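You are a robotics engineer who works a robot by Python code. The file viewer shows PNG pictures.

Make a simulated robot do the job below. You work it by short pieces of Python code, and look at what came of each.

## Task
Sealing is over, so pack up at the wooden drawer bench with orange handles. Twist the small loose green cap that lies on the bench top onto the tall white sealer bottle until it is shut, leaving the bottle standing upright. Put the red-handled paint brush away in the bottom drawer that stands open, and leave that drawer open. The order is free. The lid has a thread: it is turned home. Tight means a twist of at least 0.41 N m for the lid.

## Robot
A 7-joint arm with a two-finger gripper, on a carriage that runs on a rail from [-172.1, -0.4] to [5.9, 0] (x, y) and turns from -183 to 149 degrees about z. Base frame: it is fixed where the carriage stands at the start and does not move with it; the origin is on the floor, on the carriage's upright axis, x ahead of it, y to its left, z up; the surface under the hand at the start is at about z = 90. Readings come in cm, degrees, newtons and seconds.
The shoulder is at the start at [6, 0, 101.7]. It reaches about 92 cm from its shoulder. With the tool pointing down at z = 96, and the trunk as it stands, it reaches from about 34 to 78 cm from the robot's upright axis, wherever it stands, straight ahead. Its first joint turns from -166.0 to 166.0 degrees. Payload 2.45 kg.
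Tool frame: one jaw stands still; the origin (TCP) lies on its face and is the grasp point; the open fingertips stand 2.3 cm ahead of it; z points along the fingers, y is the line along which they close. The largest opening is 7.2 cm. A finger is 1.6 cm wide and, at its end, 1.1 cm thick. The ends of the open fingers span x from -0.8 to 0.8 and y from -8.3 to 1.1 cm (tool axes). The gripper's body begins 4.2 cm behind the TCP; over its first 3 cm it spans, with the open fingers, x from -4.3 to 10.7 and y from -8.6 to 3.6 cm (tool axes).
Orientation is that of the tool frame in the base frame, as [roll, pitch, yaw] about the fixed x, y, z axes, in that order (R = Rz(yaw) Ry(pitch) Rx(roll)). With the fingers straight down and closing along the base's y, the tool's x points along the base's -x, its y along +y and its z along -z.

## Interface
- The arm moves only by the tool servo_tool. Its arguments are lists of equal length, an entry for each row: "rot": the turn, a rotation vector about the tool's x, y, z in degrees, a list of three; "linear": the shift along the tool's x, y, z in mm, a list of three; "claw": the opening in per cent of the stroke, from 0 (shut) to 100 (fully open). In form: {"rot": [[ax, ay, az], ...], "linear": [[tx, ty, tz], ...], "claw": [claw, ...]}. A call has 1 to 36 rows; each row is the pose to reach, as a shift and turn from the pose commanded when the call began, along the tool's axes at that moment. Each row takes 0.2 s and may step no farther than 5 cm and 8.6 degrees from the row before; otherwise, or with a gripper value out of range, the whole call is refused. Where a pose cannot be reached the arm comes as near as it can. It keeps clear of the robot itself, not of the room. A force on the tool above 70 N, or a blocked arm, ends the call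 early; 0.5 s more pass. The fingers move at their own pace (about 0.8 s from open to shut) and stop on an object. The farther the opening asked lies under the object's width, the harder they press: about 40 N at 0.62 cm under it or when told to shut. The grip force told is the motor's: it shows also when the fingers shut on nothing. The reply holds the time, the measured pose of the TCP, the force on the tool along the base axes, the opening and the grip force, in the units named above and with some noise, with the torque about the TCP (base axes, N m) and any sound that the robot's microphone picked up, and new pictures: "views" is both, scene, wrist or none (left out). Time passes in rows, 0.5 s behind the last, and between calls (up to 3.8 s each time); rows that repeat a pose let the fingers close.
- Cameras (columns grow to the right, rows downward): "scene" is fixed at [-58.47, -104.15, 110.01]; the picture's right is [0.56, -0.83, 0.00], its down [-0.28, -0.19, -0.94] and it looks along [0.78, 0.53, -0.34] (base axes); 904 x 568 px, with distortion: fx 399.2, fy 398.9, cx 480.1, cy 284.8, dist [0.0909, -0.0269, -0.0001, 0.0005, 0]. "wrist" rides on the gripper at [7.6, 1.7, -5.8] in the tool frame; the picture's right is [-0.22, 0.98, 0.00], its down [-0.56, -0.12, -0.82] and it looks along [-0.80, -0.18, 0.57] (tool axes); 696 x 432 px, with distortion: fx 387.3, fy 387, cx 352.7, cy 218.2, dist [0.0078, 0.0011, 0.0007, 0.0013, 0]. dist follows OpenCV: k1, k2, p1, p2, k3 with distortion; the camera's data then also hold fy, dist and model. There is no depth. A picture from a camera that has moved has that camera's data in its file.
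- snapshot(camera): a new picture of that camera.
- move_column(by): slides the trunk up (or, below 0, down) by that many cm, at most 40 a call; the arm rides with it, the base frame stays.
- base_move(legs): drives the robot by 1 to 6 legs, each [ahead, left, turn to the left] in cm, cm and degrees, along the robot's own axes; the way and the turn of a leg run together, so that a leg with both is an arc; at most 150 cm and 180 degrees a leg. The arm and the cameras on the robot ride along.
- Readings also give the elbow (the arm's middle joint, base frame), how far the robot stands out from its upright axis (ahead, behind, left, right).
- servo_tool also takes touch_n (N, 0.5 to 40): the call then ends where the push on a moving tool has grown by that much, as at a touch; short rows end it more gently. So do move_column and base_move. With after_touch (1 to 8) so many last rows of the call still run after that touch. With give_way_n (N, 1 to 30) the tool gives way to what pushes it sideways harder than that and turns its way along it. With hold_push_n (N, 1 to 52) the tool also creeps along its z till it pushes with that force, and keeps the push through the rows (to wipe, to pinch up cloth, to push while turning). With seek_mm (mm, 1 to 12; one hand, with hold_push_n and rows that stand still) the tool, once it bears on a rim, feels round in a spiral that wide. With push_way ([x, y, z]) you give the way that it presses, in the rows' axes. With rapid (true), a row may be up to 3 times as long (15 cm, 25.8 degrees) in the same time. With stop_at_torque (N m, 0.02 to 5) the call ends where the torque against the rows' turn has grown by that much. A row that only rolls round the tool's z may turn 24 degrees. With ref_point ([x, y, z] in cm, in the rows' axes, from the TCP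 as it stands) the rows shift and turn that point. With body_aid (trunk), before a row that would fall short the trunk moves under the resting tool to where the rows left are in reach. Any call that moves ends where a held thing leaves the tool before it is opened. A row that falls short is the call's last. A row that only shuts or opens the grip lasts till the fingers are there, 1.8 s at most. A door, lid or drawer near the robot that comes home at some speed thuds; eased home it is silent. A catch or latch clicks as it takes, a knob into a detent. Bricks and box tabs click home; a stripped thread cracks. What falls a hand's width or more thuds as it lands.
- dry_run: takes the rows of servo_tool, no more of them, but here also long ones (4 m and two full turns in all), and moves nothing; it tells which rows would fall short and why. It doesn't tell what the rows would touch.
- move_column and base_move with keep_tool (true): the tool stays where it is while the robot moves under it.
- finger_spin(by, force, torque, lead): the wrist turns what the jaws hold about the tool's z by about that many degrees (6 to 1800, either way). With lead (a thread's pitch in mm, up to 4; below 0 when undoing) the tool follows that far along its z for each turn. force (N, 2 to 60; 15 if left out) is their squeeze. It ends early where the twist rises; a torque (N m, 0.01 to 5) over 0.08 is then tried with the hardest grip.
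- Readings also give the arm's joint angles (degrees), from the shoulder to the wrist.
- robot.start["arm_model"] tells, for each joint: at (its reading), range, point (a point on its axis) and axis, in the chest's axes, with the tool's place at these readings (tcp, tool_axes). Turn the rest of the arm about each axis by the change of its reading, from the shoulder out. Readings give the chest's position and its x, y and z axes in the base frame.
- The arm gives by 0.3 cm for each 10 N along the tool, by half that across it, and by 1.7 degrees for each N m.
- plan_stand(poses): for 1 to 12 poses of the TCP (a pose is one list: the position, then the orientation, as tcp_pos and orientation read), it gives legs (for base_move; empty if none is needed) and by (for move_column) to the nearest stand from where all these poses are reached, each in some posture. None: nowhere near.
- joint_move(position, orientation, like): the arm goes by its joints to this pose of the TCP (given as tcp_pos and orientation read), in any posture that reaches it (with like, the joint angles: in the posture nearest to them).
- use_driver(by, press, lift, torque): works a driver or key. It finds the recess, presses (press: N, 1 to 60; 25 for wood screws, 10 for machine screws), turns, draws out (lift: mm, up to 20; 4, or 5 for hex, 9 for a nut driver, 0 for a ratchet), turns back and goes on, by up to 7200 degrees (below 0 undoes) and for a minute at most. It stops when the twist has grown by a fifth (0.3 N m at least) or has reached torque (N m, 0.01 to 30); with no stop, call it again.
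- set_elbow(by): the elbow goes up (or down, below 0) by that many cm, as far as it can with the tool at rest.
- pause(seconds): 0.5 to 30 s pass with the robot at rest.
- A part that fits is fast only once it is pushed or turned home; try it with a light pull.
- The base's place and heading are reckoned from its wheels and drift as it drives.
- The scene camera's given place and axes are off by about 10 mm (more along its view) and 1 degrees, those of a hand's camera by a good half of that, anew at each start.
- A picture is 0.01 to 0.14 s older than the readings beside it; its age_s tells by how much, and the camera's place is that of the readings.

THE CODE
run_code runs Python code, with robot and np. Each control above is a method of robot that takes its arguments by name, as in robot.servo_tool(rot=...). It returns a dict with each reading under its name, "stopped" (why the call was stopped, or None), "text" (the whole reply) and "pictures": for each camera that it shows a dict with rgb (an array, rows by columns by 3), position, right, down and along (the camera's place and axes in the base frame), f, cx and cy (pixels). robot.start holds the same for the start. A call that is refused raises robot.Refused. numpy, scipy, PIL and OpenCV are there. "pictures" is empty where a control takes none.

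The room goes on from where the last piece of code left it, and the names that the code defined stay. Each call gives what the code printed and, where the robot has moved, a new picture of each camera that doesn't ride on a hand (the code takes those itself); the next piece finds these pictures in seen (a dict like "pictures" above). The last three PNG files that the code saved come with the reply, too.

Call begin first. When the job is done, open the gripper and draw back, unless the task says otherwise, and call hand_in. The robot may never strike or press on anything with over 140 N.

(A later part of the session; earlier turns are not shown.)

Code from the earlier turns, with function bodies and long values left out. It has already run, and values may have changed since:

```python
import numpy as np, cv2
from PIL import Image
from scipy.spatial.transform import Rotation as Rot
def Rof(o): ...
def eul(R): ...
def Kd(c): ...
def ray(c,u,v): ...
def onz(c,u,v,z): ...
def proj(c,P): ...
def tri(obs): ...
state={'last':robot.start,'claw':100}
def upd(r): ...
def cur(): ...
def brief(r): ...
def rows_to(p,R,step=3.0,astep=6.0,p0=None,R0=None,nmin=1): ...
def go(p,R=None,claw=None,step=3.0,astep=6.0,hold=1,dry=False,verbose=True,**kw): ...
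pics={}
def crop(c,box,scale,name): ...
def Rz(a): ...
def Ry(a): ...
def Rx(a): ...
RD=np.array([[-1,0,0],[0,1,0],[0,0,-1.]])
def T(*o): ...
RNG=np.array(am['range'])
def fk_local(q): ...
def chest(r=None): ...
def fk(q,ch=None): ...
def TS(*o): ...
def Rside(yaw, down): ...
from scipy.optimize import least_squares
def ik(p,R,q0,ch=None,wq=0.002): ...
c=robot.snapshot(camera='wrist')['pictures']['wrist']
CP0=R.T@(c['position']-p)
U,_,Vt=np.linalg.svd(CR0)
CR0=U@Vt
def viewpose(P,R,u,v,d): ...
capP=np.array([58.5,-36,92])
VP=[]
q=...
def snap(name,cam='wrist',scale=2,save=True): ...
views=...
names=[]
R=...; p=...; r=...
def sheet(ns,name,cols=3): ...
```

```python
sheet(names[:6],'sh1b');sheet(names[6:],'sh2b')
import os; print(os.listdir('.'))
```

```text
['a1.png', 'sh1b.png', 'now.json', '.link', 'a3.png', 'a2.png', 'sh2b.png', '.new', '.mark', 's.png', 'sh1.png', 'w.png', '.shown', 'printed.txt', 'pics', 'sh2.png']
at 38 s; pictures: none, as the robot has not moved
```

View /workdir/runs/start0/sh1.png

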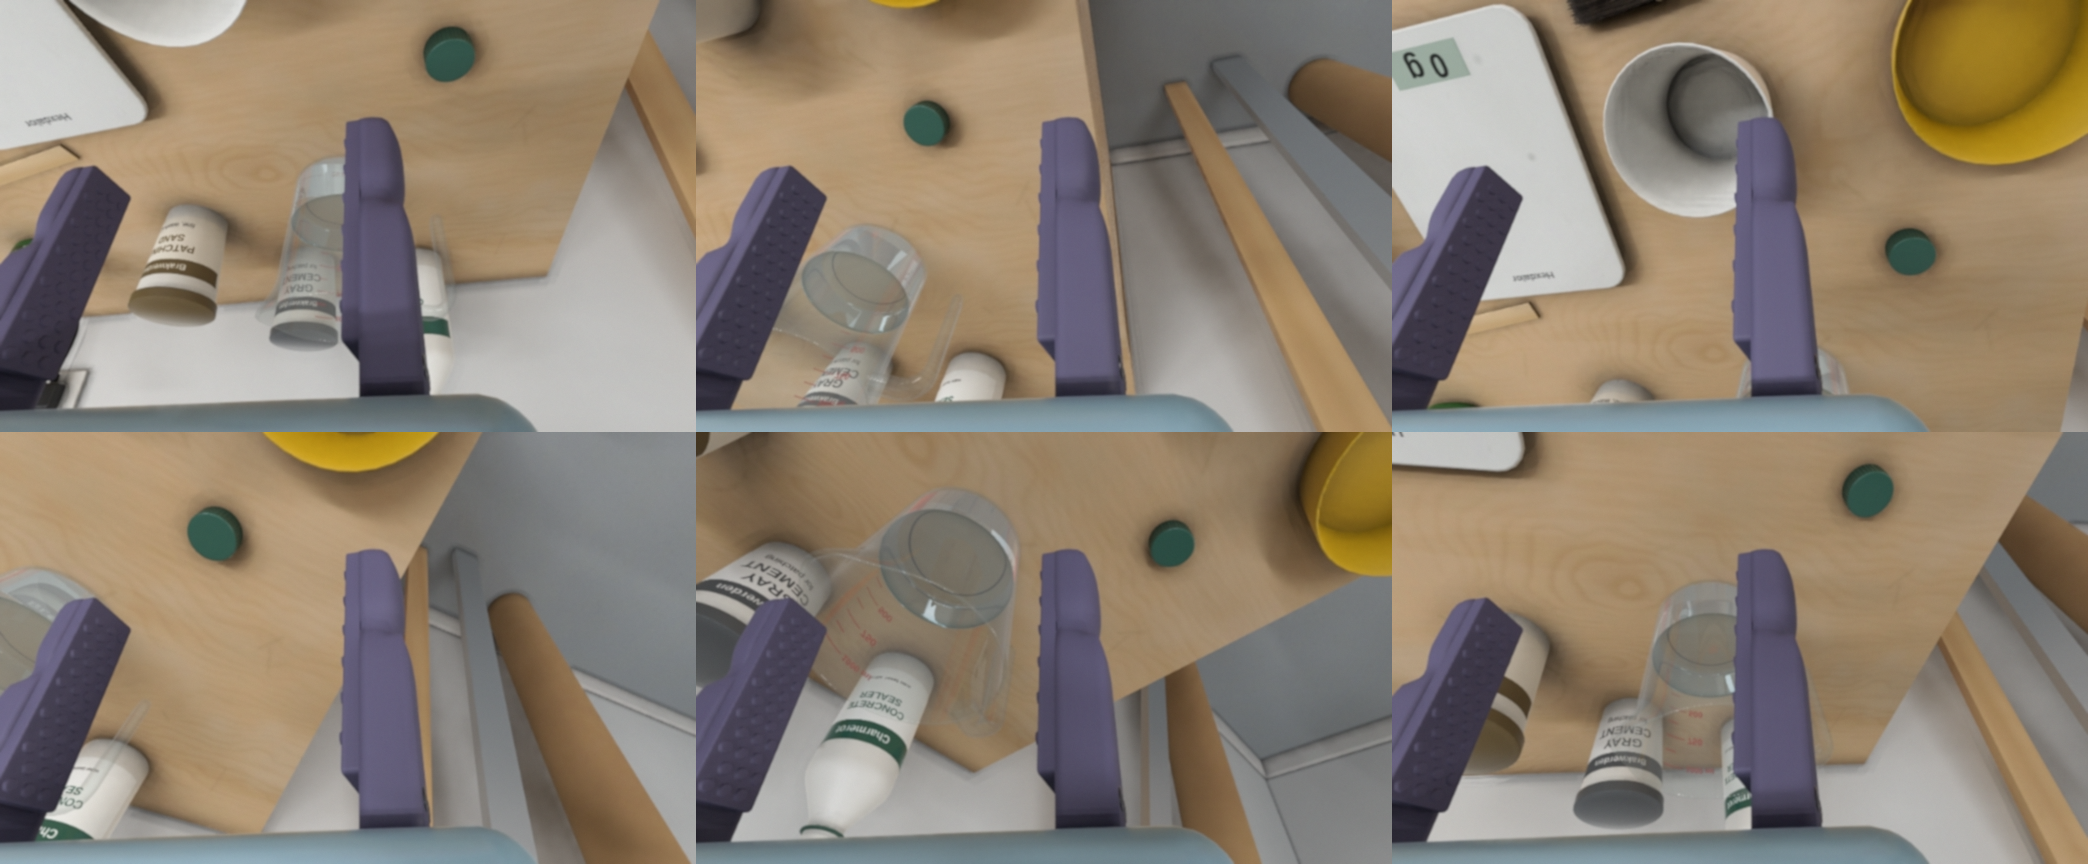

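View /workdir/runs/start0/sh2.png

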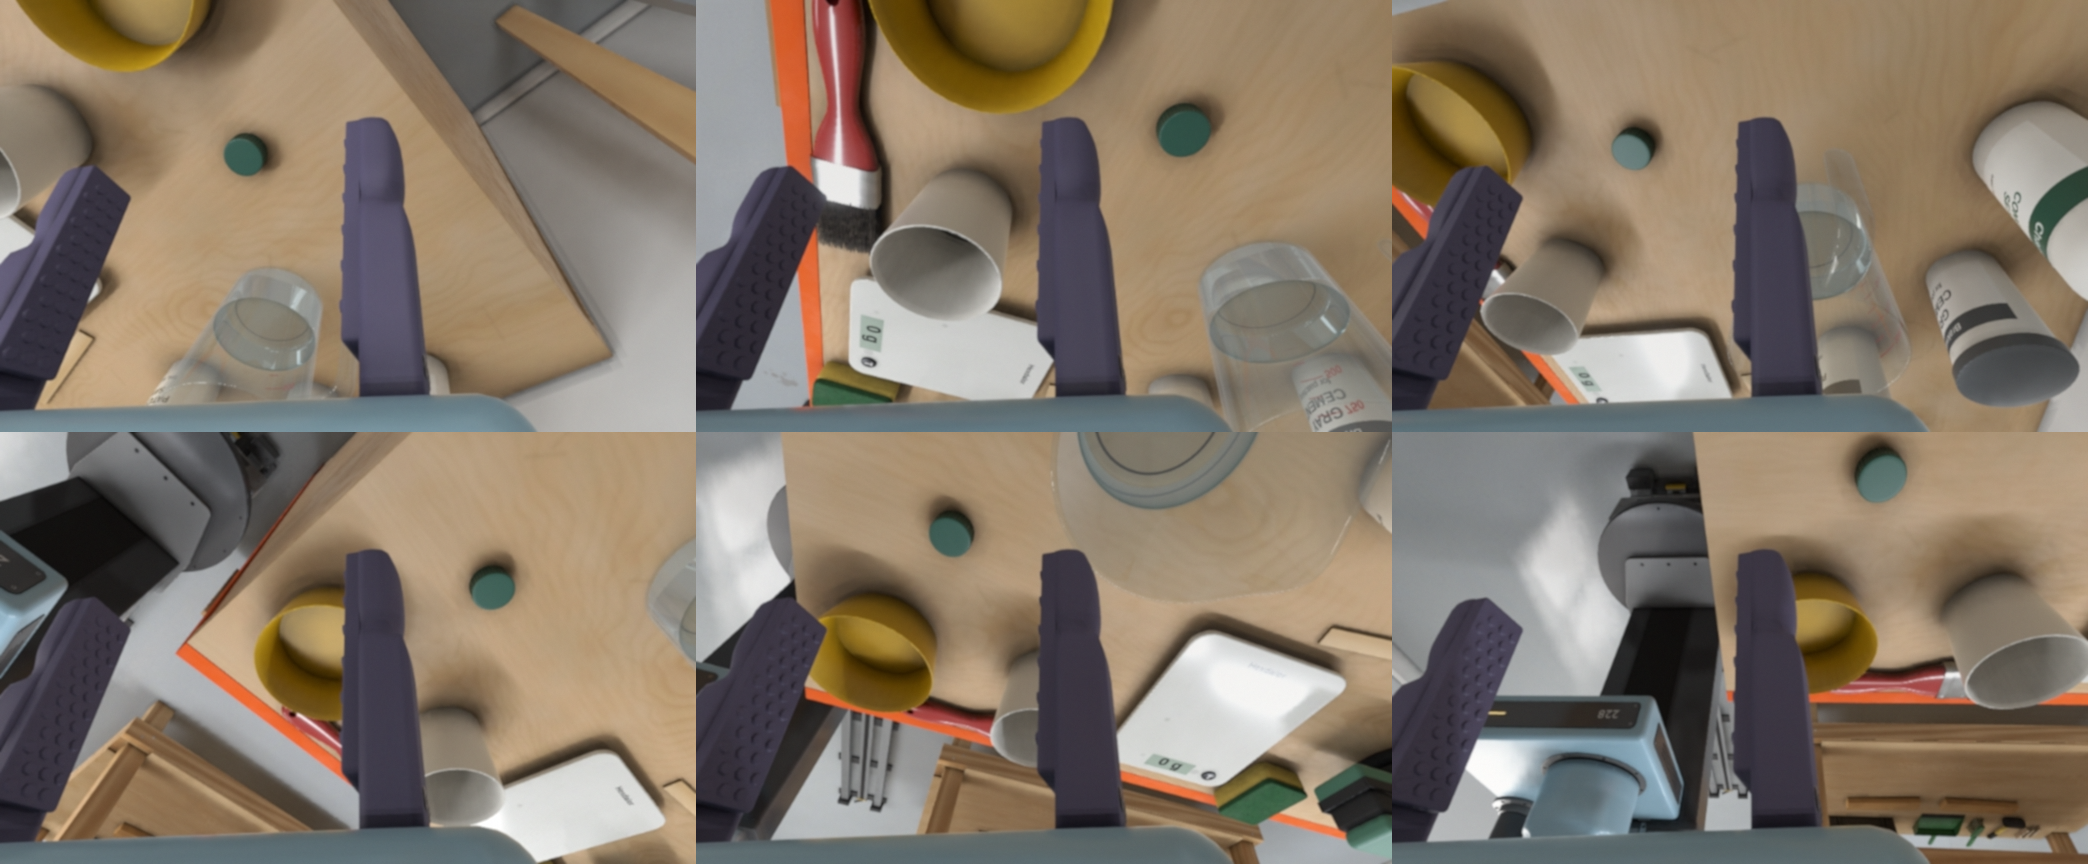

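```python
rd=[([49.03,-40.92,110.64],[-179.9,0.1,180.0]),([56.41,-23.57,113.03],[179.9,-25.0,-180.0]),([45.64,-44.54,109.6],[180.0,-29.9,180.0]),([51.14,-28.05,109.15],[179.6,-20.2,-144.6]),([59.77,-48.04,113.61],[-179.9,-14.8,-120.2]),([54.94,-47.81,112.04],[172.2,-9.9,-160.2]),([60.59,-22.83,112.94],[-179.9,-25.2,150.1]),([49.82,-33.44,109.44],[-179.9,-19.8,120.1]),([72.28,-29.56,112.98],[-179.7,-20.1,89.7]),([57.78,-23.01,113.25],[179.7,-20.4,60.3]),([69.32,-42.48,113.21],[-180.0,-15.1,32.1]),([64.1,-27.75,113.54],[179.9,-9.9,10.0])]
cps=[];crs=[]
for n,(p,o) in zip(names,rd):
    c=pics[n];R=Rof(o);cps.append(R.T@(c['position']-p));crs.append(R.T@np.stack([c['right'],c['down'],c['along']],1))
    print(cps[-1],Rot.from_matrix(crs[-1]@CR0.T).as_rotvec(degrees=True))
```

```text
[ 7.55  1.62 -5.73] [ 0.01 -0.06  0.25]
[ 7.61  1.7  -5.89] [-0.05  0.13  0.09]
[ 7.63  1.75 -5.96] [0.07 0.04 0.09]
[ 7.53  1.85 -5.89] [ 0.1  -0.04  0.25]
[ 7.56  1.79 -5.89] [ 0.23 -0.02  0.04]
[ 7.67  1.69 -5.76] [0.01 0.11 0.12]
[ 7.61  1.77 -5.92] [ 0.12 -0.01 -0.05]
[ 7.65  1.67 -5.8 ] [0.18 0.13 0.07]
[ 7.72  1.52 -5.92] [ 0.11 -0.   -0.01]
[ 7.69  1.69 -5.9 ] [0.02 0.08 0.09]
[ 7.41  1.53 -6.03] [ 0.21  0.01 -0.03]
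[ 7.67  1.68 -5.62] [ 0.21  0.03 -0.04]
at 38 s; pictures: none, as the robot has not moved
```

```python
CP0=np.mean(cps,0);U,_,Vt=np.linalg.svd(np.mean(crs,0));CR0=U@Vt
print(CP0,np.round(CR0,4).tolist())
def toolpose_from_pic(c):
    Rc=np.stack([c['right'],c['down'],c['along']],1); U,_,Vt=np.linalg.svd(Rc@CR0.T); Rt=U@Vt
    return c['position']-Rt@CP0,Rt
for n,(p,o) in zip(names,rd):
    c=pics[n];pt,Rt=toolpose_from_pic(c)
    c['pt']=(pt+np.array(p))/2; c['Rt']=Rot.from_matrix([Rt,Rof(o)]).mean().as_matrix()
def camof(c,x=np.zeros(6),d=np.zeros(6)):
    Rt=Rot.from_rotvec(np.radians(d[3:])).as_matrix()@c['Rt'];pt=c['pt']+d[:3]
    Rc=Rt@Rot.from_rotvec(np.radians(x[3:])).as_matrix()@CR0
    o=dict(c);o.update(position=pt+Rt@(CP0+x[:3]),right=Rc[:,0],down=Rc[:,1],along=Rc[:,2]);return o
from scipy import ndimage as ndi
from skimage import measure
```

```text
[ 7.61  1.69 -5.86] [[-0.2183, -0.5597, -0.7994], [0.9759, -0.1253, -0.1788], [-0.0001, -0.8191, 0.5736]]
Traceback (most recent call last):
  File "code14", line 15, in <module>
    from skimage import measure
ModuleNotFoundError: No module named 'skimage'
at 38 s; pictures: none, as the robot has not moved
```

```python
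from scipy import ndimage as ndi
def capedge(c,P,rmax=40):
    u,v=proj(c,P)[0]; im=c['rgb'].astype(float)
    g=(im[...,1]-im[...,0])/(im[...,1]+im[...,0]+10)
    m=(g>0.03).astype(np.uint8); lab,n=ndi.label(m); l=lab[int(v),int(u)]
    cy,cx=ndi.center_of_mass(lab==l)
    gg=im[...,1]-im[...,0]*0.86
    pts=[]
    for a in np.radians(np.arange(0,360,10)):
        rr=np.arange(8,rmax,0.25);x=cx+rr*np.cos(a);y=cy+rr*np.sin(a)
        pr=ndi.map_coordinates(gg,[y,x],order=1); mm=ndi.map_coordinates((lab==l).astype(float),[y,x],order=1)
        i=np.argmax(mm<0.5); lo=max(i-14,0);hi=min(i+14,len(rr)-1)
        h=(pr[lo]+pr[hi])/2; j=lo+np.argmax(pr[lo:hi+1]<h)
        t=(pr[j-1]-h)/(pr[j-1]-pr[j]+1e-9); r_=rr[j-1]+0.25*t
        pts.append((cx+r_*np.cos(a),cy+r_*np.sin(a)))
    return np.array(pts)
edges={n:capedge(pics[n],[58.5,-36,91.5]) for n in names}
th=np.linspace(0,2*np.pi,120,endpoint=False);CIR=np.stack([np.cos(th),np.sin(th),0*th],1)
def hullres(c,P3,pts):
    uv=proj(c,P3); h=cv2.convexHull(uv.astype(np.float32),returnPoints=False)[:,0]; H=uv[h]
    e=np.roll(H,-1,0)-H; nrm=np.stack([e[:,1],-e[:,0]],1);nrm/=np.linalg.norm(nrm,axis=1)[:,None]+1e-12
    if np.mean(np.sum((H-H.mean(0))*nrm,1))<0: nrm=-nrm
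    return np.max(pts@nrm.T-np.sum(H*nrm,1),axis=1)
def cyl(x,y,z0,z1,r): return np.vstack([CIR*r+[x,y,z0],CIR*r+[x,y,z1]])
def f(z):
    x=z[:6];cp=z[6:11];D=z[11:].reshape(-1,6)
    out=[hullres(camof(pics[n],x,D[i]),cyl(*cp),edges[n])/0.5/2 for i,n in enumerate(names)]
    out+=[(D/[.05,.05,.05,.1,.1,.1]).ravel(),x/[.5,.5,.5,.6,.6,.6]]
    return np.concatenate(out)
z0=np.r_[np.zeros(6),58.5,-36,90,92,1.6,np.zeros(6*len(names))]
sol=least_squares(f,z0,loss='soft_l1',diff_step=None,x_scale=1.0)
J=sol.jac;sd=np.sqrt(np.diag(np.linalg.inv(J.T@J)))
print(sol.x[:11],sd[:11],np.std(sol.fun[:36*12]))
print(sol.x[11:].reshape(-1,6))
def rect(c,z,x0=20,x1=100,y0=-80,y1=-20,res=0.1):
    X,Y=np.meshgrid(np.arange(x1,x0,-res),np.arange(y1,y0,-res),indexing='ij')
    P=np.stack([X.ravel(),Y.ravel(),np.full(X.size,z)],1)-c['position']
    Q=np.stack([P@c['right'],P@c['down'],P@c['along']],1); zz=np.maximum(Q[:,2],1e-3)
    a=Q[:,0]/zz;b=Q[:,1]/zz;r2=np.minimum(a*a+b*b,9);k=c['dist'];s_=1+k[0]*r2+k[1]*r2*r2
    u=(a*s_+2*k[2]*a*b+k[3]*(r2+2*a*a))*c['f']+c['cx'];v=(b*s_+k[2]*(r2+2*b*b)+2*k[3]*a*b)*c['fy']+c['cy']
    return cv2.remap(c['rgb'],u.reshape(X.shape).astype(np.float32),v.reshape(X.shape).astype(np.float32),cv2.INTER_CUBIC)
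D=sol.x[11:].reshape(-1,6)
Image.fromarray(np.hstack([rect(camof(pics[names[i]],sol.x[:6],D[i]),90) for i in (0,2,9)])).save('rect.png')
```

```text
[ -0.68   0.19   0.35   0.54   0.21   0.35  58.94 -36.36  90.33  91.71
   1.61] [0.16 0.18 0.22 0.24 0.38 0.23 0.03 0.03 0.19 0.18 0.01] 0.9429030641589419
[[ 0.02  0.   -0.01  0.   -0.02 -0.  ]
 [ 0.02  0.01 -0.    0.02 -0.03  0.02]
 [-0.01 -0.01 -0.02 -0.02  0.02 -0.01]
 [-0.03 -0.01 -0.04  0.01  0.05 -0.02]
 [-0.04 -0.01 -0.01 -0.02  0.06  0.03]
 [ 0.02  0.05  0.01  0.06 -0.03 -0.  ]
 [ 0.01 -0.02  0.02 -0.04 -0.01  0.01]
 [-0.   -0.01 -0.02 -0.01  0.01 -0.01]
 [-0.03  0.01  0.02  0.    0.06 -0.02]
 [-0.02 -0.01  0.02 -0.03  0.03 -0.02]
 [ 0.   -0.02  0.02 -0.03  0.01  0.01]
 [ 0.08  0.04  0.01  0.05 -0.09  0.01]]
at 38 s; pictures: rect.png
```

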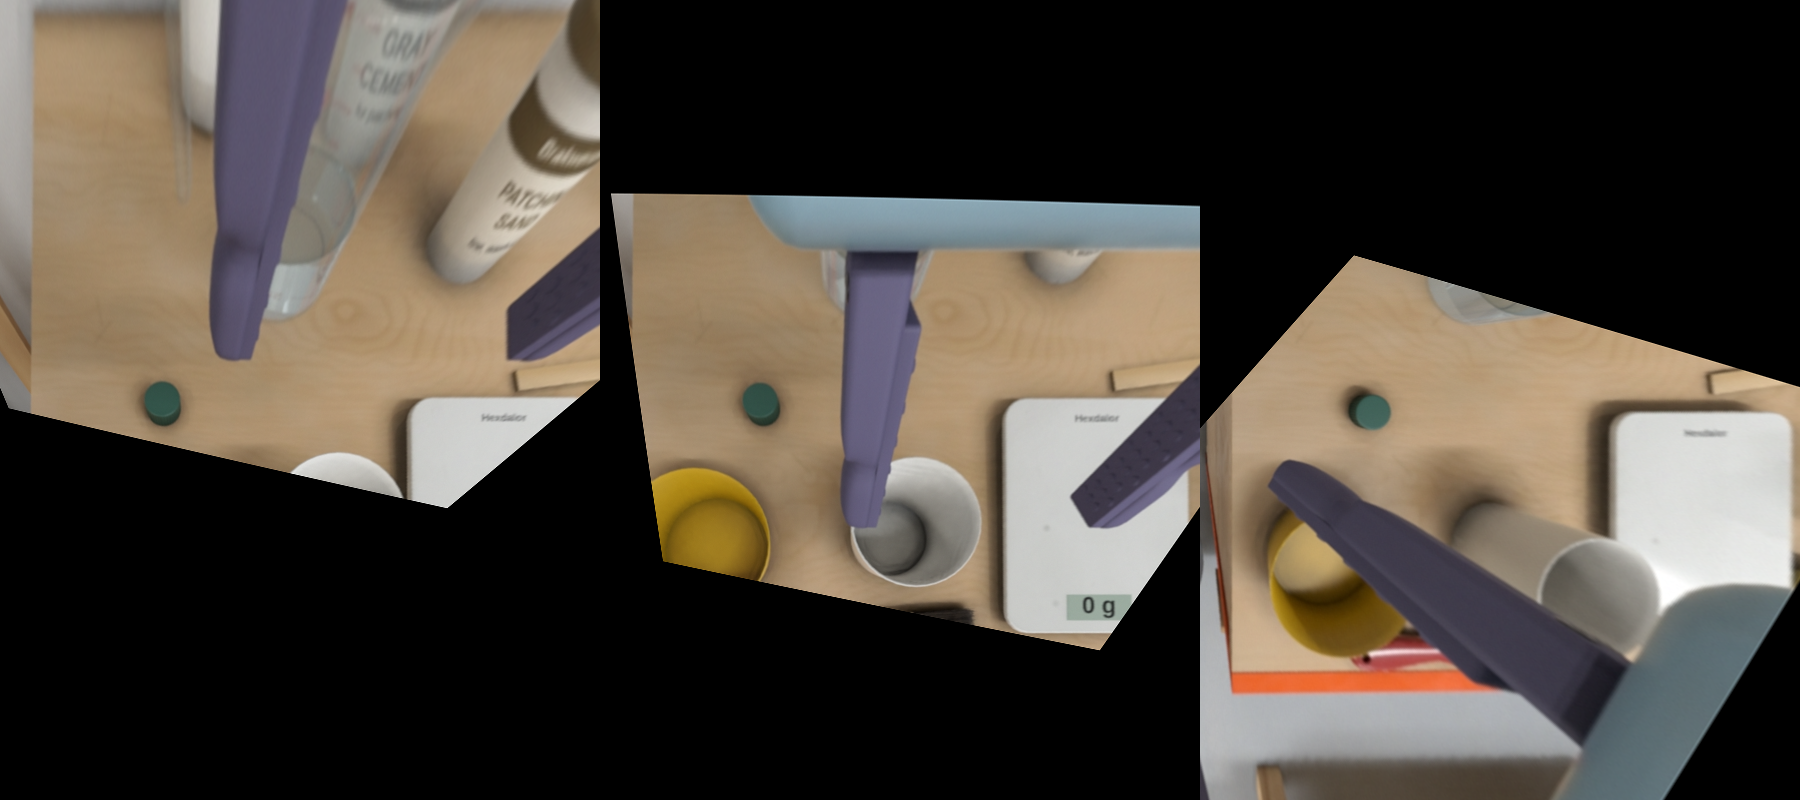

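```python
X1=sol.x[:6].copy();D1=sol.x[11:].reshape(-1,6).copy();ZT=90.2
cams1={n:camof(pics[n],X1,D1[i]) for i,n in enumerate(names)}
RE={};MK={}
for n in names:
    im=rect(cams1[n],ZT).astype(np.float32)
    hsv=cv2.cvtColor(im.astype(np.uint8),cv2.COLOR_RGB2HSV)
    m=(hsv[...,0]>11)&(hsv[...,0]<20)&(hsv[...,1]>65)&(hsv[...,1]<135)&(hsv[...,2]>110)
    m[:,:38]=False;m[:15]=False;m[665:]=False
    m=ndi.binary_erosion(m,iterations=5)
    g=np.log(im[...,2]+1)+np.log(im[...,1]+1)
    h=cv2.GaussianBlur(g,(0,0),1.0)-cv2.GaussianBlur(g,(0,0),4)
    RE[n]=h;MK[n]=m
tracks=[]
S=24;W=8
for ii in range(60,660,36):
  for jj in range(70,570,36):
    ok=[n for n in names if MK[n][ii-S-2:ii+S+2,jj-S-2:jj+S+2].mean()>0.995]
    if len(ok)<2: continue
    P=np.array([100-ii*.1,-20-jj*.1,ZT])
    ok.sort(key=lambda n:np.linalg.norm(P-cams1[n]['position'])**2/(cams1[n]['position'][2]-ZT))
    ref=ok[0];tp=RE[ref][ii-S:ii+S,jj-S:jj+S];tr=[(ref,proj(cams1[ref],P)[0],np.eye(2))]
    for n in ok[1:]:
        res=cv2.matchTemplate(RE[n][ii-S-W:ii+S+W,jj-S-W:jj+S+W],tp,cv2.TM_CCOEFF_NORMED)
        a,b=np.unravel_index(res.argmax(),res.shape)
        if res.max()<0.55 or a in(0,2*W) or b in (0,2*W): continue
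        Hs=-np.array([[res[a+1,b]-2*res[a,b]+res[a-1,b],(res[a+1,b+1]+res[a-1,b-1]-res[a+1,b-1]-res[a-1,b+1])/4],[0,res[a,b+1]-2*res[a,b]+res[a,b-1]]]);Hs[1,0]=Hs[0,1]
        if np.linalg.eigvalsh(Hs).min()<0.015: continue
        dd=np.linalg.solve(Hs,[(res[a+1,b]-res[a-1,b])/2,(res[a,b+1]-res[a,b-1])/2])
        Q=P-0.1*np.array([a-W+dd[0],b-W+dd[1],0])
        tr.append((n,proj(cams1[n],Q)[0],Hs))
    if len(tr)>=2: tracks.append((P,tr))
print(len(tracks),sum(len(t[1]) for t in tracks),{n:sum(any(o[0]==n for o in t[1]) for t in tracks) for n in names})
obs={n:[(k,o[1]) for k,t in enumerate(tracks) for o in t[1] if o[0]==n] for n in names}
def onzv(c,uv,z):
    K,d=Kd(c);p=cv2.undistortPoints(np.array(uv,float).reshape(-1,1,2),K,d)[:,0]
    D=p[:,:1]*c['right']+p[:,1:]*c['down']+c['along']; return c['position']+D*((z-c['position'][2])/D[:,2])[:,None]
def f2(z):
    x=z[:6];cp=z[6:11];D=z[11:].reshape(-1,6)
    cs={n:camof(pics[n],x,D[i]) for i,n in enumerate(names)}
    out=[hullres(cs[n],cyl(*cp),edges[n])/0.5/2 for n in names]
    ks=[];Ps=[]
    for n in names:
        if obs[n]:
            ks+= [o[0] for o in obs[n]];Ps.append(onzv(cs[n],[o[1] for o in obs[n]],cp[2])[:,:2])
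    ks=np.array(ks);Ps=np.vstack(Ps);M=np.stack([np.bincount(ks,Ps[:,j])/np.bincount(ks) for j in (0,1)],1)
    out.append(((Ps-M[ks])/0.05).ravel())
    out+=[(D/[.05,.05,.05,.1,.1,.1]).ravel(),x/[.5,.5,.5,.6,.6,.6]]
    return np.concatenate(out)
sol2=least_squares(f2,sol.x,loss='soft_l1')
J=sol2.jac;sd=np.sqrt(np.diag(np.linalg.inv(J.T@J)))
print(sol2.x[:11],sd[:11],np.std(sol2.fun[:36*12]),np.std(sol2.fun[36*12:-78]))
print(sol2.x[11:].reshape(-1,6))
```

```text
45 173 {'c0': 32, 'c1': 9, 'c2': 22, 'c3': 25, 'c4': 6, 'c5': 26, 'c6': 21, 'c7': 7, 'c8': 7, 'c9': 12, 'c10': 4, 'c11': 2}
[ -0.43   0.07   0.62   0.42  -0.45   0.19  58.95 -36.35  90.16  91.73
   1.59] [0.06 0.05 0.14 0.07 0.07 0.11 0.03 0.02 0.15 0.15 0.01] 1.054414306849121 0.4644537310678608
[[ 0.02  0.01 -0.02  0.06 -0.04  0.  ]
 [ 0.03  0.01  0.01  0.   -0.04  0.03]
 [-0.03 -0.04  0.    0.    0.03  0.03]
 [-0.03  0.02  0.    0.01 -0.06  0.  ]
 [-0.03 -0.02 -0.02 -0.04  0.06  0.03]
 [ 0.01  0.04  0.04  0.05 -0.05  0.03]
 [ 0.01 -0.02  0.   -0.08 -0.04 -0.01]
 [ 0.03 -0.03 -0.01  0.09 -0.01 -0.02]
 [-0.07  0.   -0.02  0.02  0.06 -0.03]
 [-0.01 -0.   -0.01 -0.   -0.01 -0.06]
 [-0.   -0.    0.03  0.01  0.02 -0.04]
 [ 0.07  0.03 -0.    0.06 -0.09  0.06]]
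at 38 s; pictures: none, as the robot has not moved
```

```python
XC=sol2.x[:6].copy();D2=sol2.x[11:].reshape(-1,6)
C={n:camof(pics[n],XC,D2[i]) for i,n in enumerate(names)}
tc=dict(pics['c0']);tc['pt']=np.zeros(3);tc['Rt']=np.eye(3)
for x in (np.zeros(6),XC):
    print(proj(camof(tc,x),[[.8,0,2.3],[-.8,0,2.3],[.8,-7.19,2.3],[-.8,-7.19,2.3],[.8,1.1,2.3],[0,0,0]]))
crop(pics['c0'],(40,100,440,260),4,'k1')
crop(pics['c4'],(60,30,380,432),3,'k2')
```

```text
[[346.7  119.44]
 [358.9  159.84]
 [115.14 160.06]
 [149.05 192.5 ]
 [387.26 112.29]
 [353.19 205.14]]
[[342.24 119.78]
 [355.93 162.39]
 [ 97.58 162.15]
 [135.44 195.78]
 [385.71 112.21]
 [348.49 212.51]]
at 38 s; pictures: k1.png, k2.png
```

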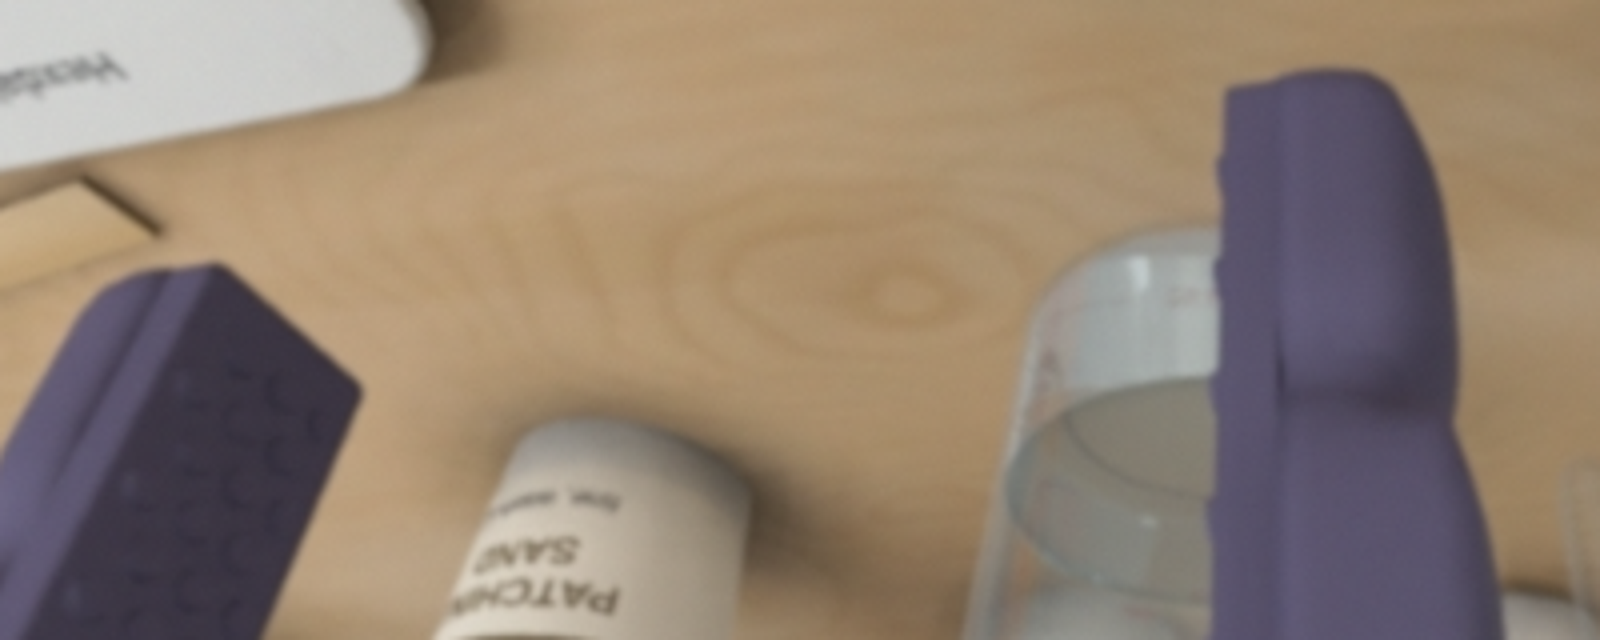

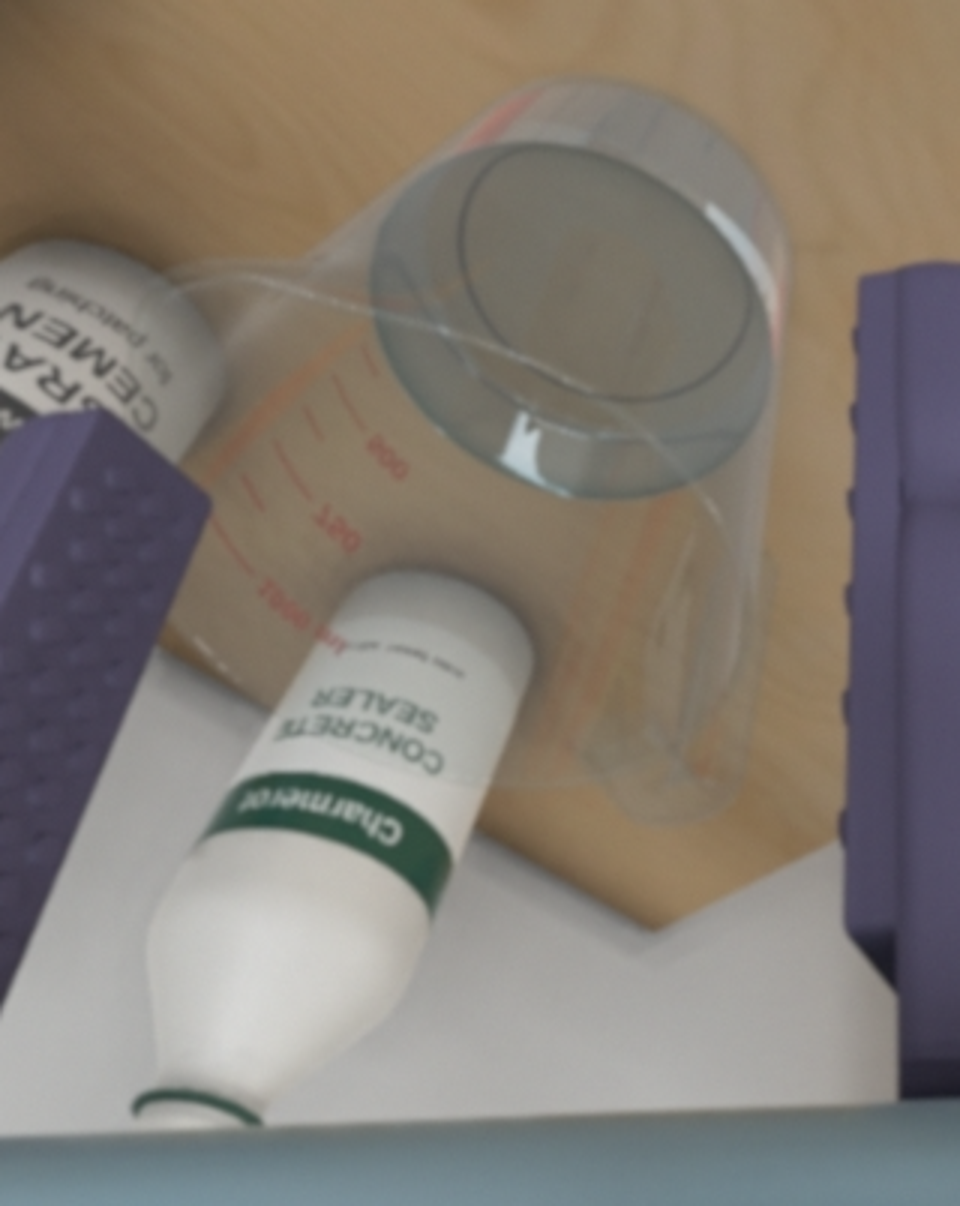

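```python
def RU(yaw,down): return Rz(yaw)@Ry(-(90-down))@RD@Rz(180)
def ikm(p,R,q0,ch=None):
    q0=np.clip(np.array(q0,float),RNG[:,0]+.5,RNG[:,1]-.5);mid=RNG.mean(1);half=(RNG[:,1]-RNG[:,0])/2
    def f(q):
        pp,RR,_,_=fk(q,ch)
        return np.r_[pp-p,Rot.from_matrix(RR@R.T).as_rotvec(degrees=True)*0.3,0.05*((q-mid)/half)**4,0.0005*q[2]]
    s=least_squares(f,q0,bounds=(RNG[:,0],RNG[:,1]))
    return s.x,np.linalg.norm(s.fun[:3]),np.linalg.norm(s.fun[3:6])/0.3
for yaw in (-35,-26,-15,-5):
  for dn in (10,20):
    R=RU(yaw,dn);p=np.array([89.6,-42,109.5])+R@[0,1.4,-0.8]
    q,e1,e2=ikm(p,R,[20,60,-30,40,30,20,130])
    print(yaw,dn,np.round(q),round(e1,2),round(e2,2),fk(q)[2][3],fk(q)[2][5])
go([72,-27,122],RU(-20,45),dry=True)
```

```text
-35 10 [ 37.  68.  26.  47.  42. -24. 129.] 0.0 0.0 [ 43.71 -21.89 120.97] [ 73.5  -32.44 112.8 ]
-35 20 [ 17.  70. -38.  41.  71.  11. 138.] 0.0 0.0 [ 48.31 -13.48 120.13] [ 74.21 -32.93 115.99]
-26 10 [ 43.  71.  41.  46.  25. -16. 126.] 0.0 0.0 [ 41.84 -25.1  119.46] [ 72.21 -35.07 112.8 ]
-26 20 [ 27.  67. -10.  40.  69.  10. 114.] 0.0 0.0 [ 45.85 -18.1  121.36] [ 72.98 -35.45 115.99]
-15 10 [ 34.  69.   4.  41. 109.  21.  52.] 0.0 0.0 [ 44.13 -21.78 120.02] [ 71.2  -38.52 112.8 ]
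-15 20 [ 32.  70.  -3.  33.  62.  22. 104.] 0.0 0.0 [ 44.85 -20.99 119.39] [ 72.03 -38.74 115.99]
-5 10 [35. 74.  2. 28. 82. 34. 73.] 0.0 0.0 [ 44.26 -23.17 116.16] [ 70.88 -41.77 112.8 ]
-5 20 [ 35.  79.   1.  12.  44.  40. 109.] 0.18 0.38 [ 44.88 -23.12 112.77] [ 71.57 -41.64 115.9 ]
every row is in reach
at 38 s; pictures: scene
```

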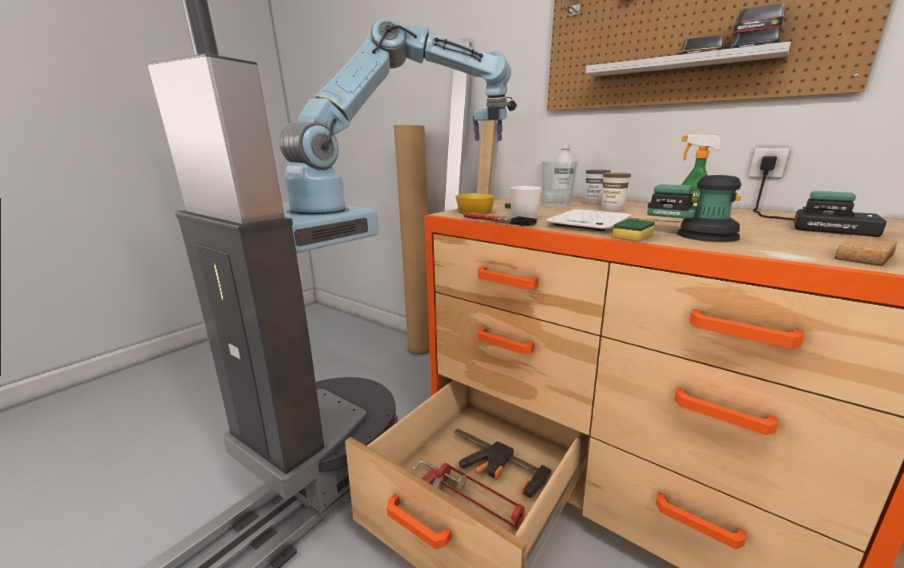

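```python
def snap(name,cam='wrist',scale=2,save=True):
    r=robot.snapshot(camera=cam); c=r['pictures'][cam]; pics[name]=c
    if cam=='wrist':
        pt,Rt=toolpose_from_pic(c); p,R=cur()
        if np.linalg.norm(pt-p)<0.5:
            pt=(pt+p)/2; Rt=Rot.from_matrix([Rt,R]).mean().as_matrix()
        else: print('pose mismatch',pt,p)
        c['pt']=pt;c['Rt']=Rt; c=camof(c,XC)
    C[name]=c
    if save:
        im=Image.fromarray(c['rgb']); im.resize((im.width*scale,im.height*scale),Image.LANCZOS).save(name+'.png')
    return c
go([72,-27,122],RU(-15,45))
go([79,-33,122],RU(-12,10),dry=True)
```

```text
t 40.0 pos [72.13, -27.11, 121.9] ori [-179.5, -45.2, -15.4] F [0.5, 0.1, -0.4] M [0.0, -0.02, 0.0] open 7.19 0.1 q [-8.1, 38.0, -58.1, 84.3, 57.7, 51.7, 108.2] stop None
every row is in reach
at 40 s; pictures: scene
```

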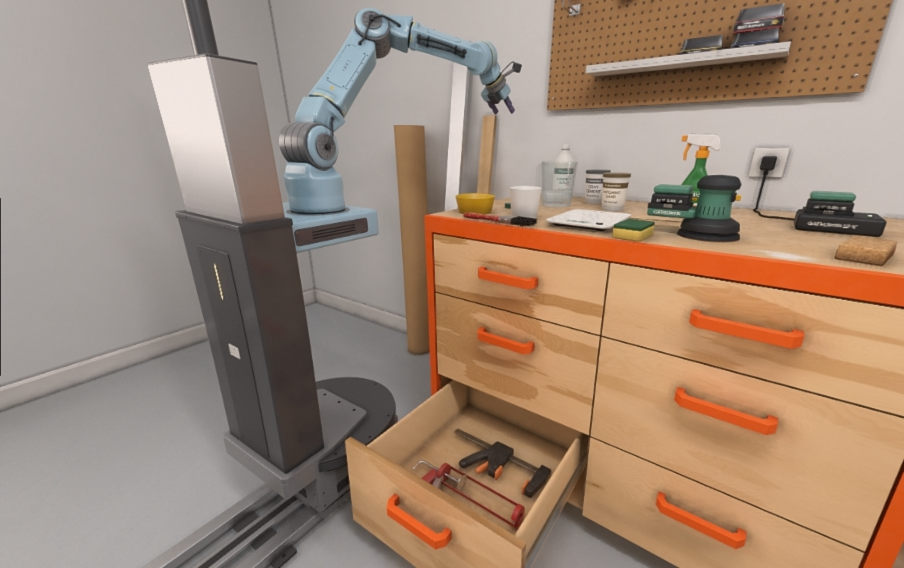

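```python
go([79,-33,122],RU(-12,10),hold=2); snap('d1')
go([82,-44,121],RU(-12,10),hold=2); snap('d2')
go([86,-34,118],RU(-12,10),hold=2); snap('d3')
```

```text
t 41.8 pos [78.96, -32.9, 122.08] ori [178.9, -79.9, -10.5] F [0.4, 0.0, -0.9] M [0.0, 0.0, -0.03] open 7.19 0.2 q [3.7, 45.7, -47.0, 82.7, 121.2, 51.4, 52.9] stop None
t 43.3 pos [81.95, -44.05, 120.89] ori [178.9, -79.9, -11.2] F [-1.3, -0.5, -1.2] M [0.0, 0.0, 0.0] open 7.19 0.1 q [20.0, 57.8, -43.3, 56.2, 111.8, 49.6, 69.4] stop None
t 44.7 pos [86.14, -33.79, 118.04] ori [-179.2, -80.2, -13.1] F [0.2, 0.6, 0.0] M [-0.01, 0.01, -0.06] open 7.19 0.0 q [7.6, 56.6, -44.2, 66.0, 125.1, 43.5, 60.7] stop None
at 45 s; pictures: scene, d1.png, d2.png, d3.png
```

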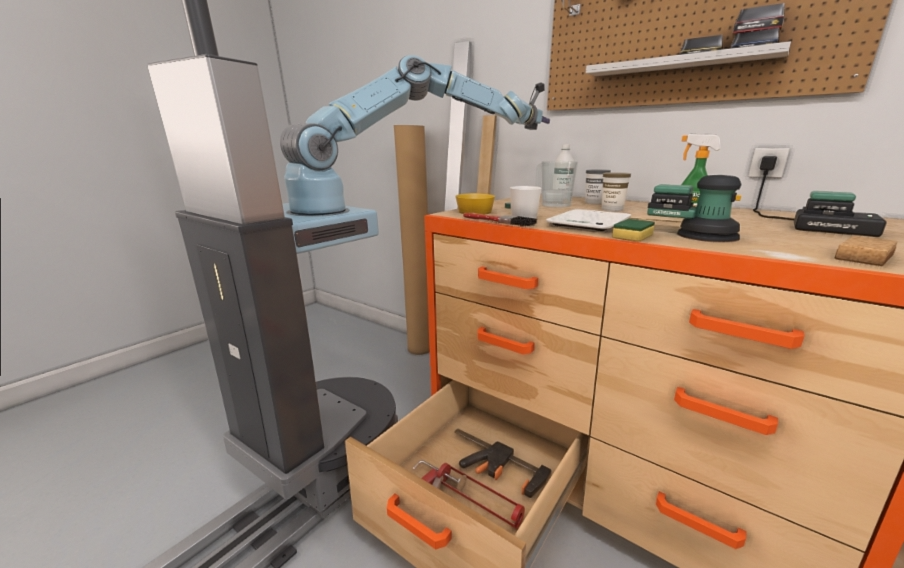

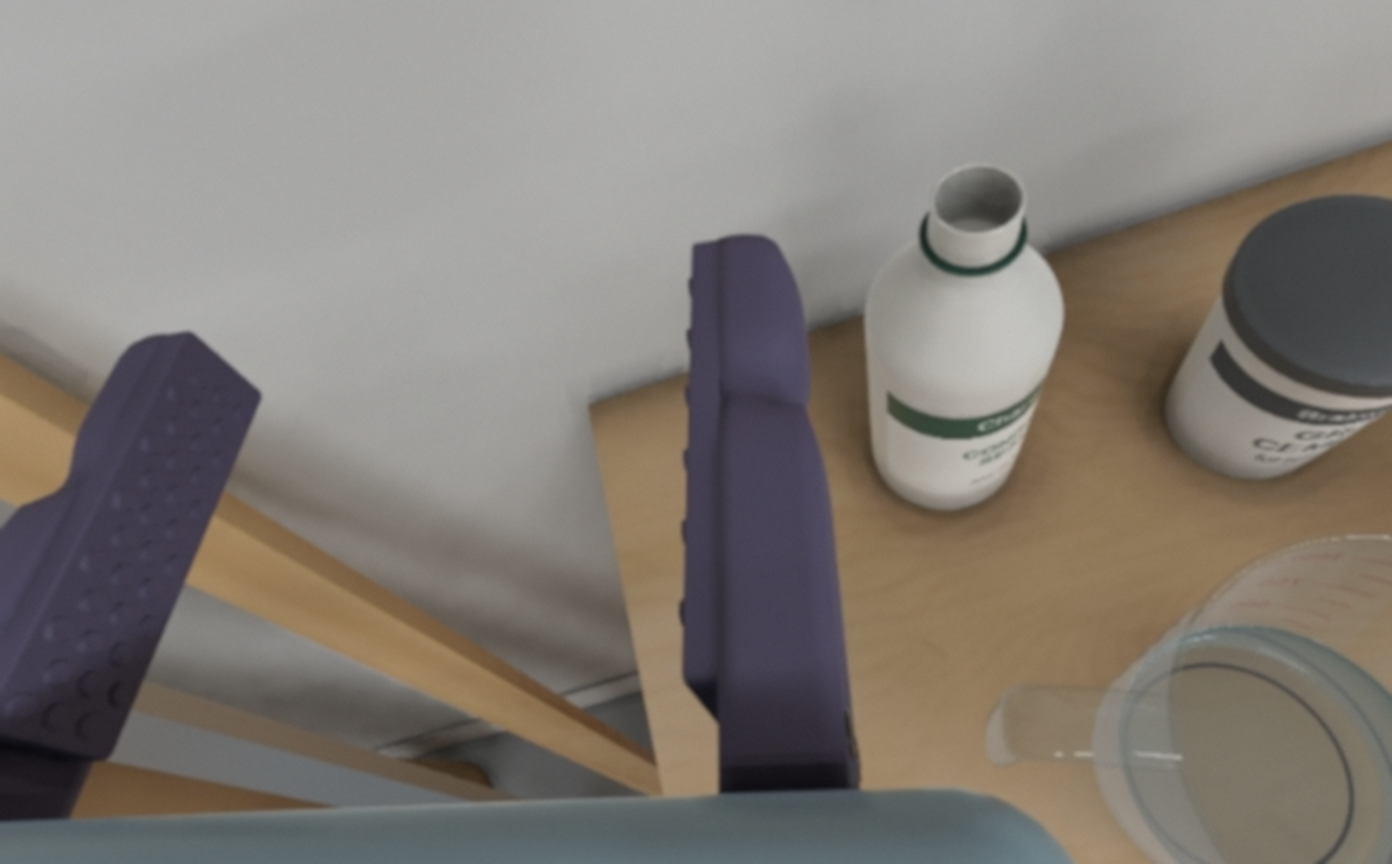

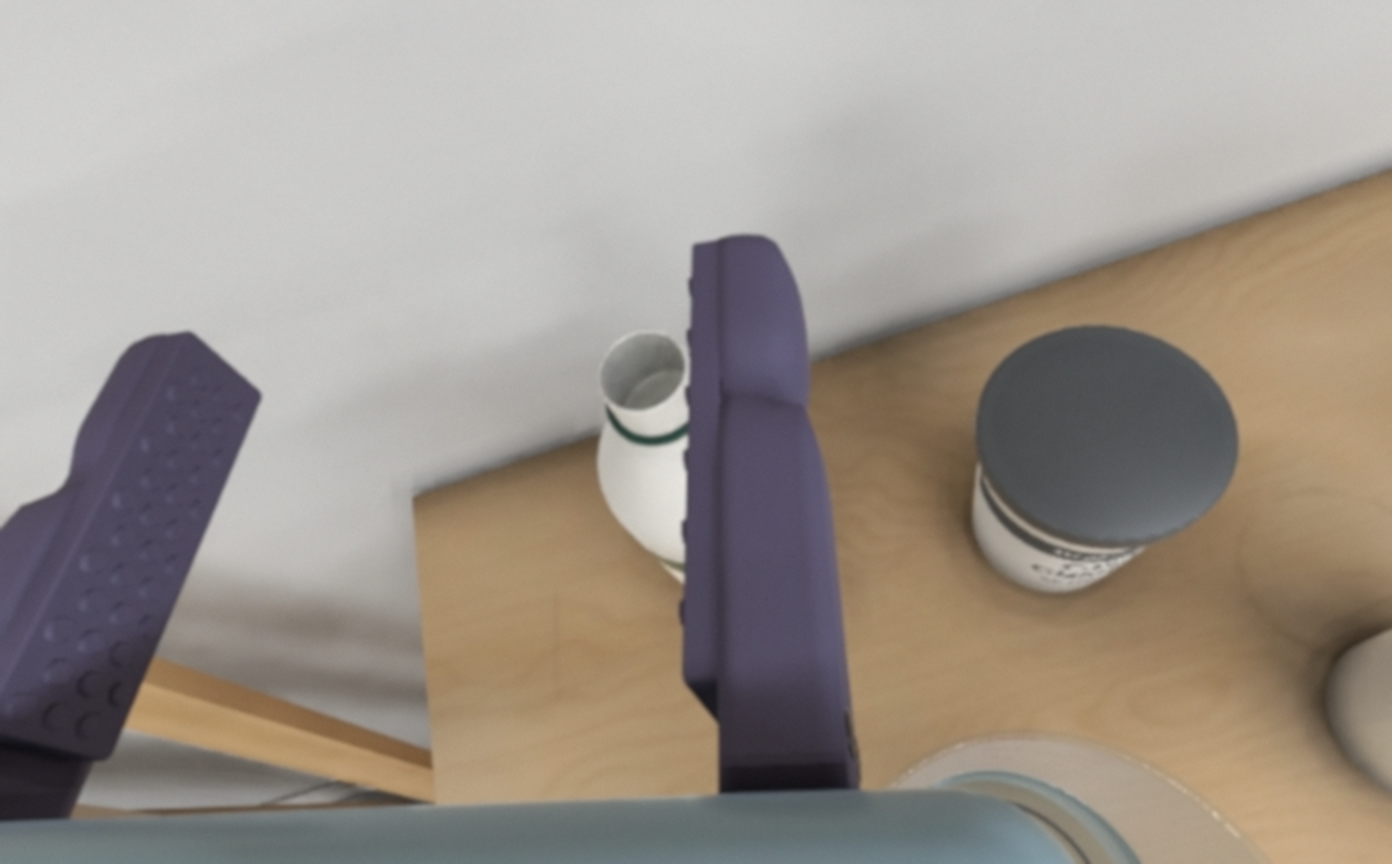

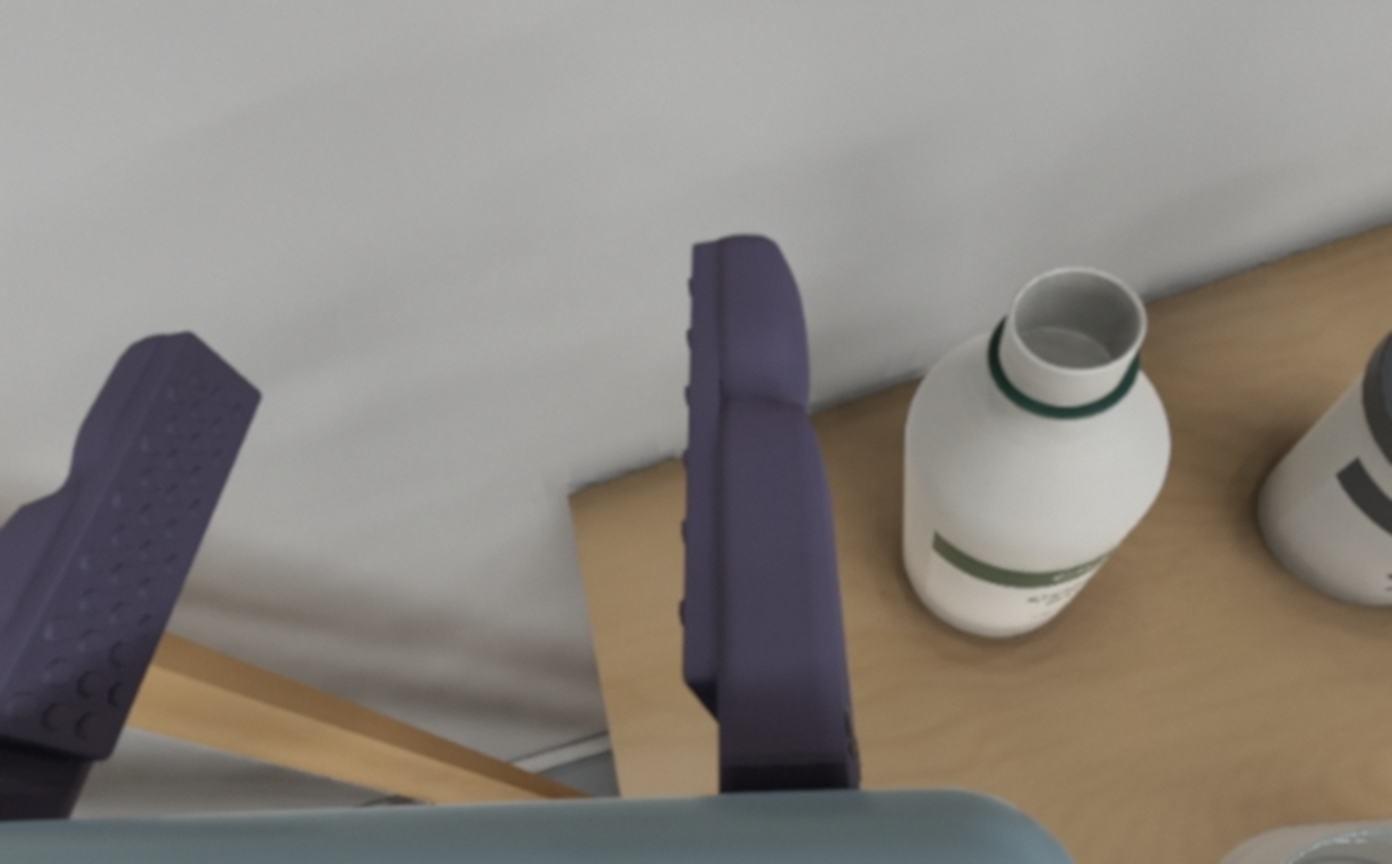

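```python
def T(*o):
    P,e=tri([(C[c],u/2-.25,v/2-.25) for c,u,v in o]); return np.round(P,2),e
print('mouth',T(('d1',979,198),('d2',644,370),('d3',1079,320)))
def overlay(n,circs,box,scale,name,pts=()):
    c=C[n];x0,y0,x1,y1=box
    im=np.array(Image.fromarray(c['rgb'][y0:y1,x0:x1]).resize(((x1-x0)*scale,(y1-y0)*scale),Image.BICUBIC))
    for (x,y,z,r) in circs:
        for u,v in proj(c,CIR[::2]*r+[x,y,z]):
            cv2.circle(im,(int(round((u-x0+.5)*scale-.5)),int(round((v-y0+.5)*scale-.5))),1,(255,0,0),-1)
    for P in pts:
        u,v=proj(c,P)[0];cv2.circle(im,(int(round((u-x0+.5)*scale-.5)),int(round((v-y0+.5)*scale-.5))),3,(0,0,255),-1)
    if name: Image.fromarray(im).save(name+'.png')
    return im
B=T(('d1',979,198),('d2',644,370),('d3',1079,320))[0]
circs=[(B[0],B[1],B[2],1.4),(B[0],B[1],B[2]-1.9,1.65),(B[0],B[1],B[2]-7,3.6),(B[0],B[1],90.3,3.6)]
Image.fromarray(np.hstack([overlay('d1',circs,(410,70,560,270),4,None),overlay('d2',circs,(270,130,380,330),4,None),overlay('d3',circs,(440,125,600,325),4,None)])).save('o1.png')
```

```text
mouth (array([ 89.98, -41.75, 109.79]), [0.06, 0.02, 0.06])
at 45 s; pictures: o1.png
```

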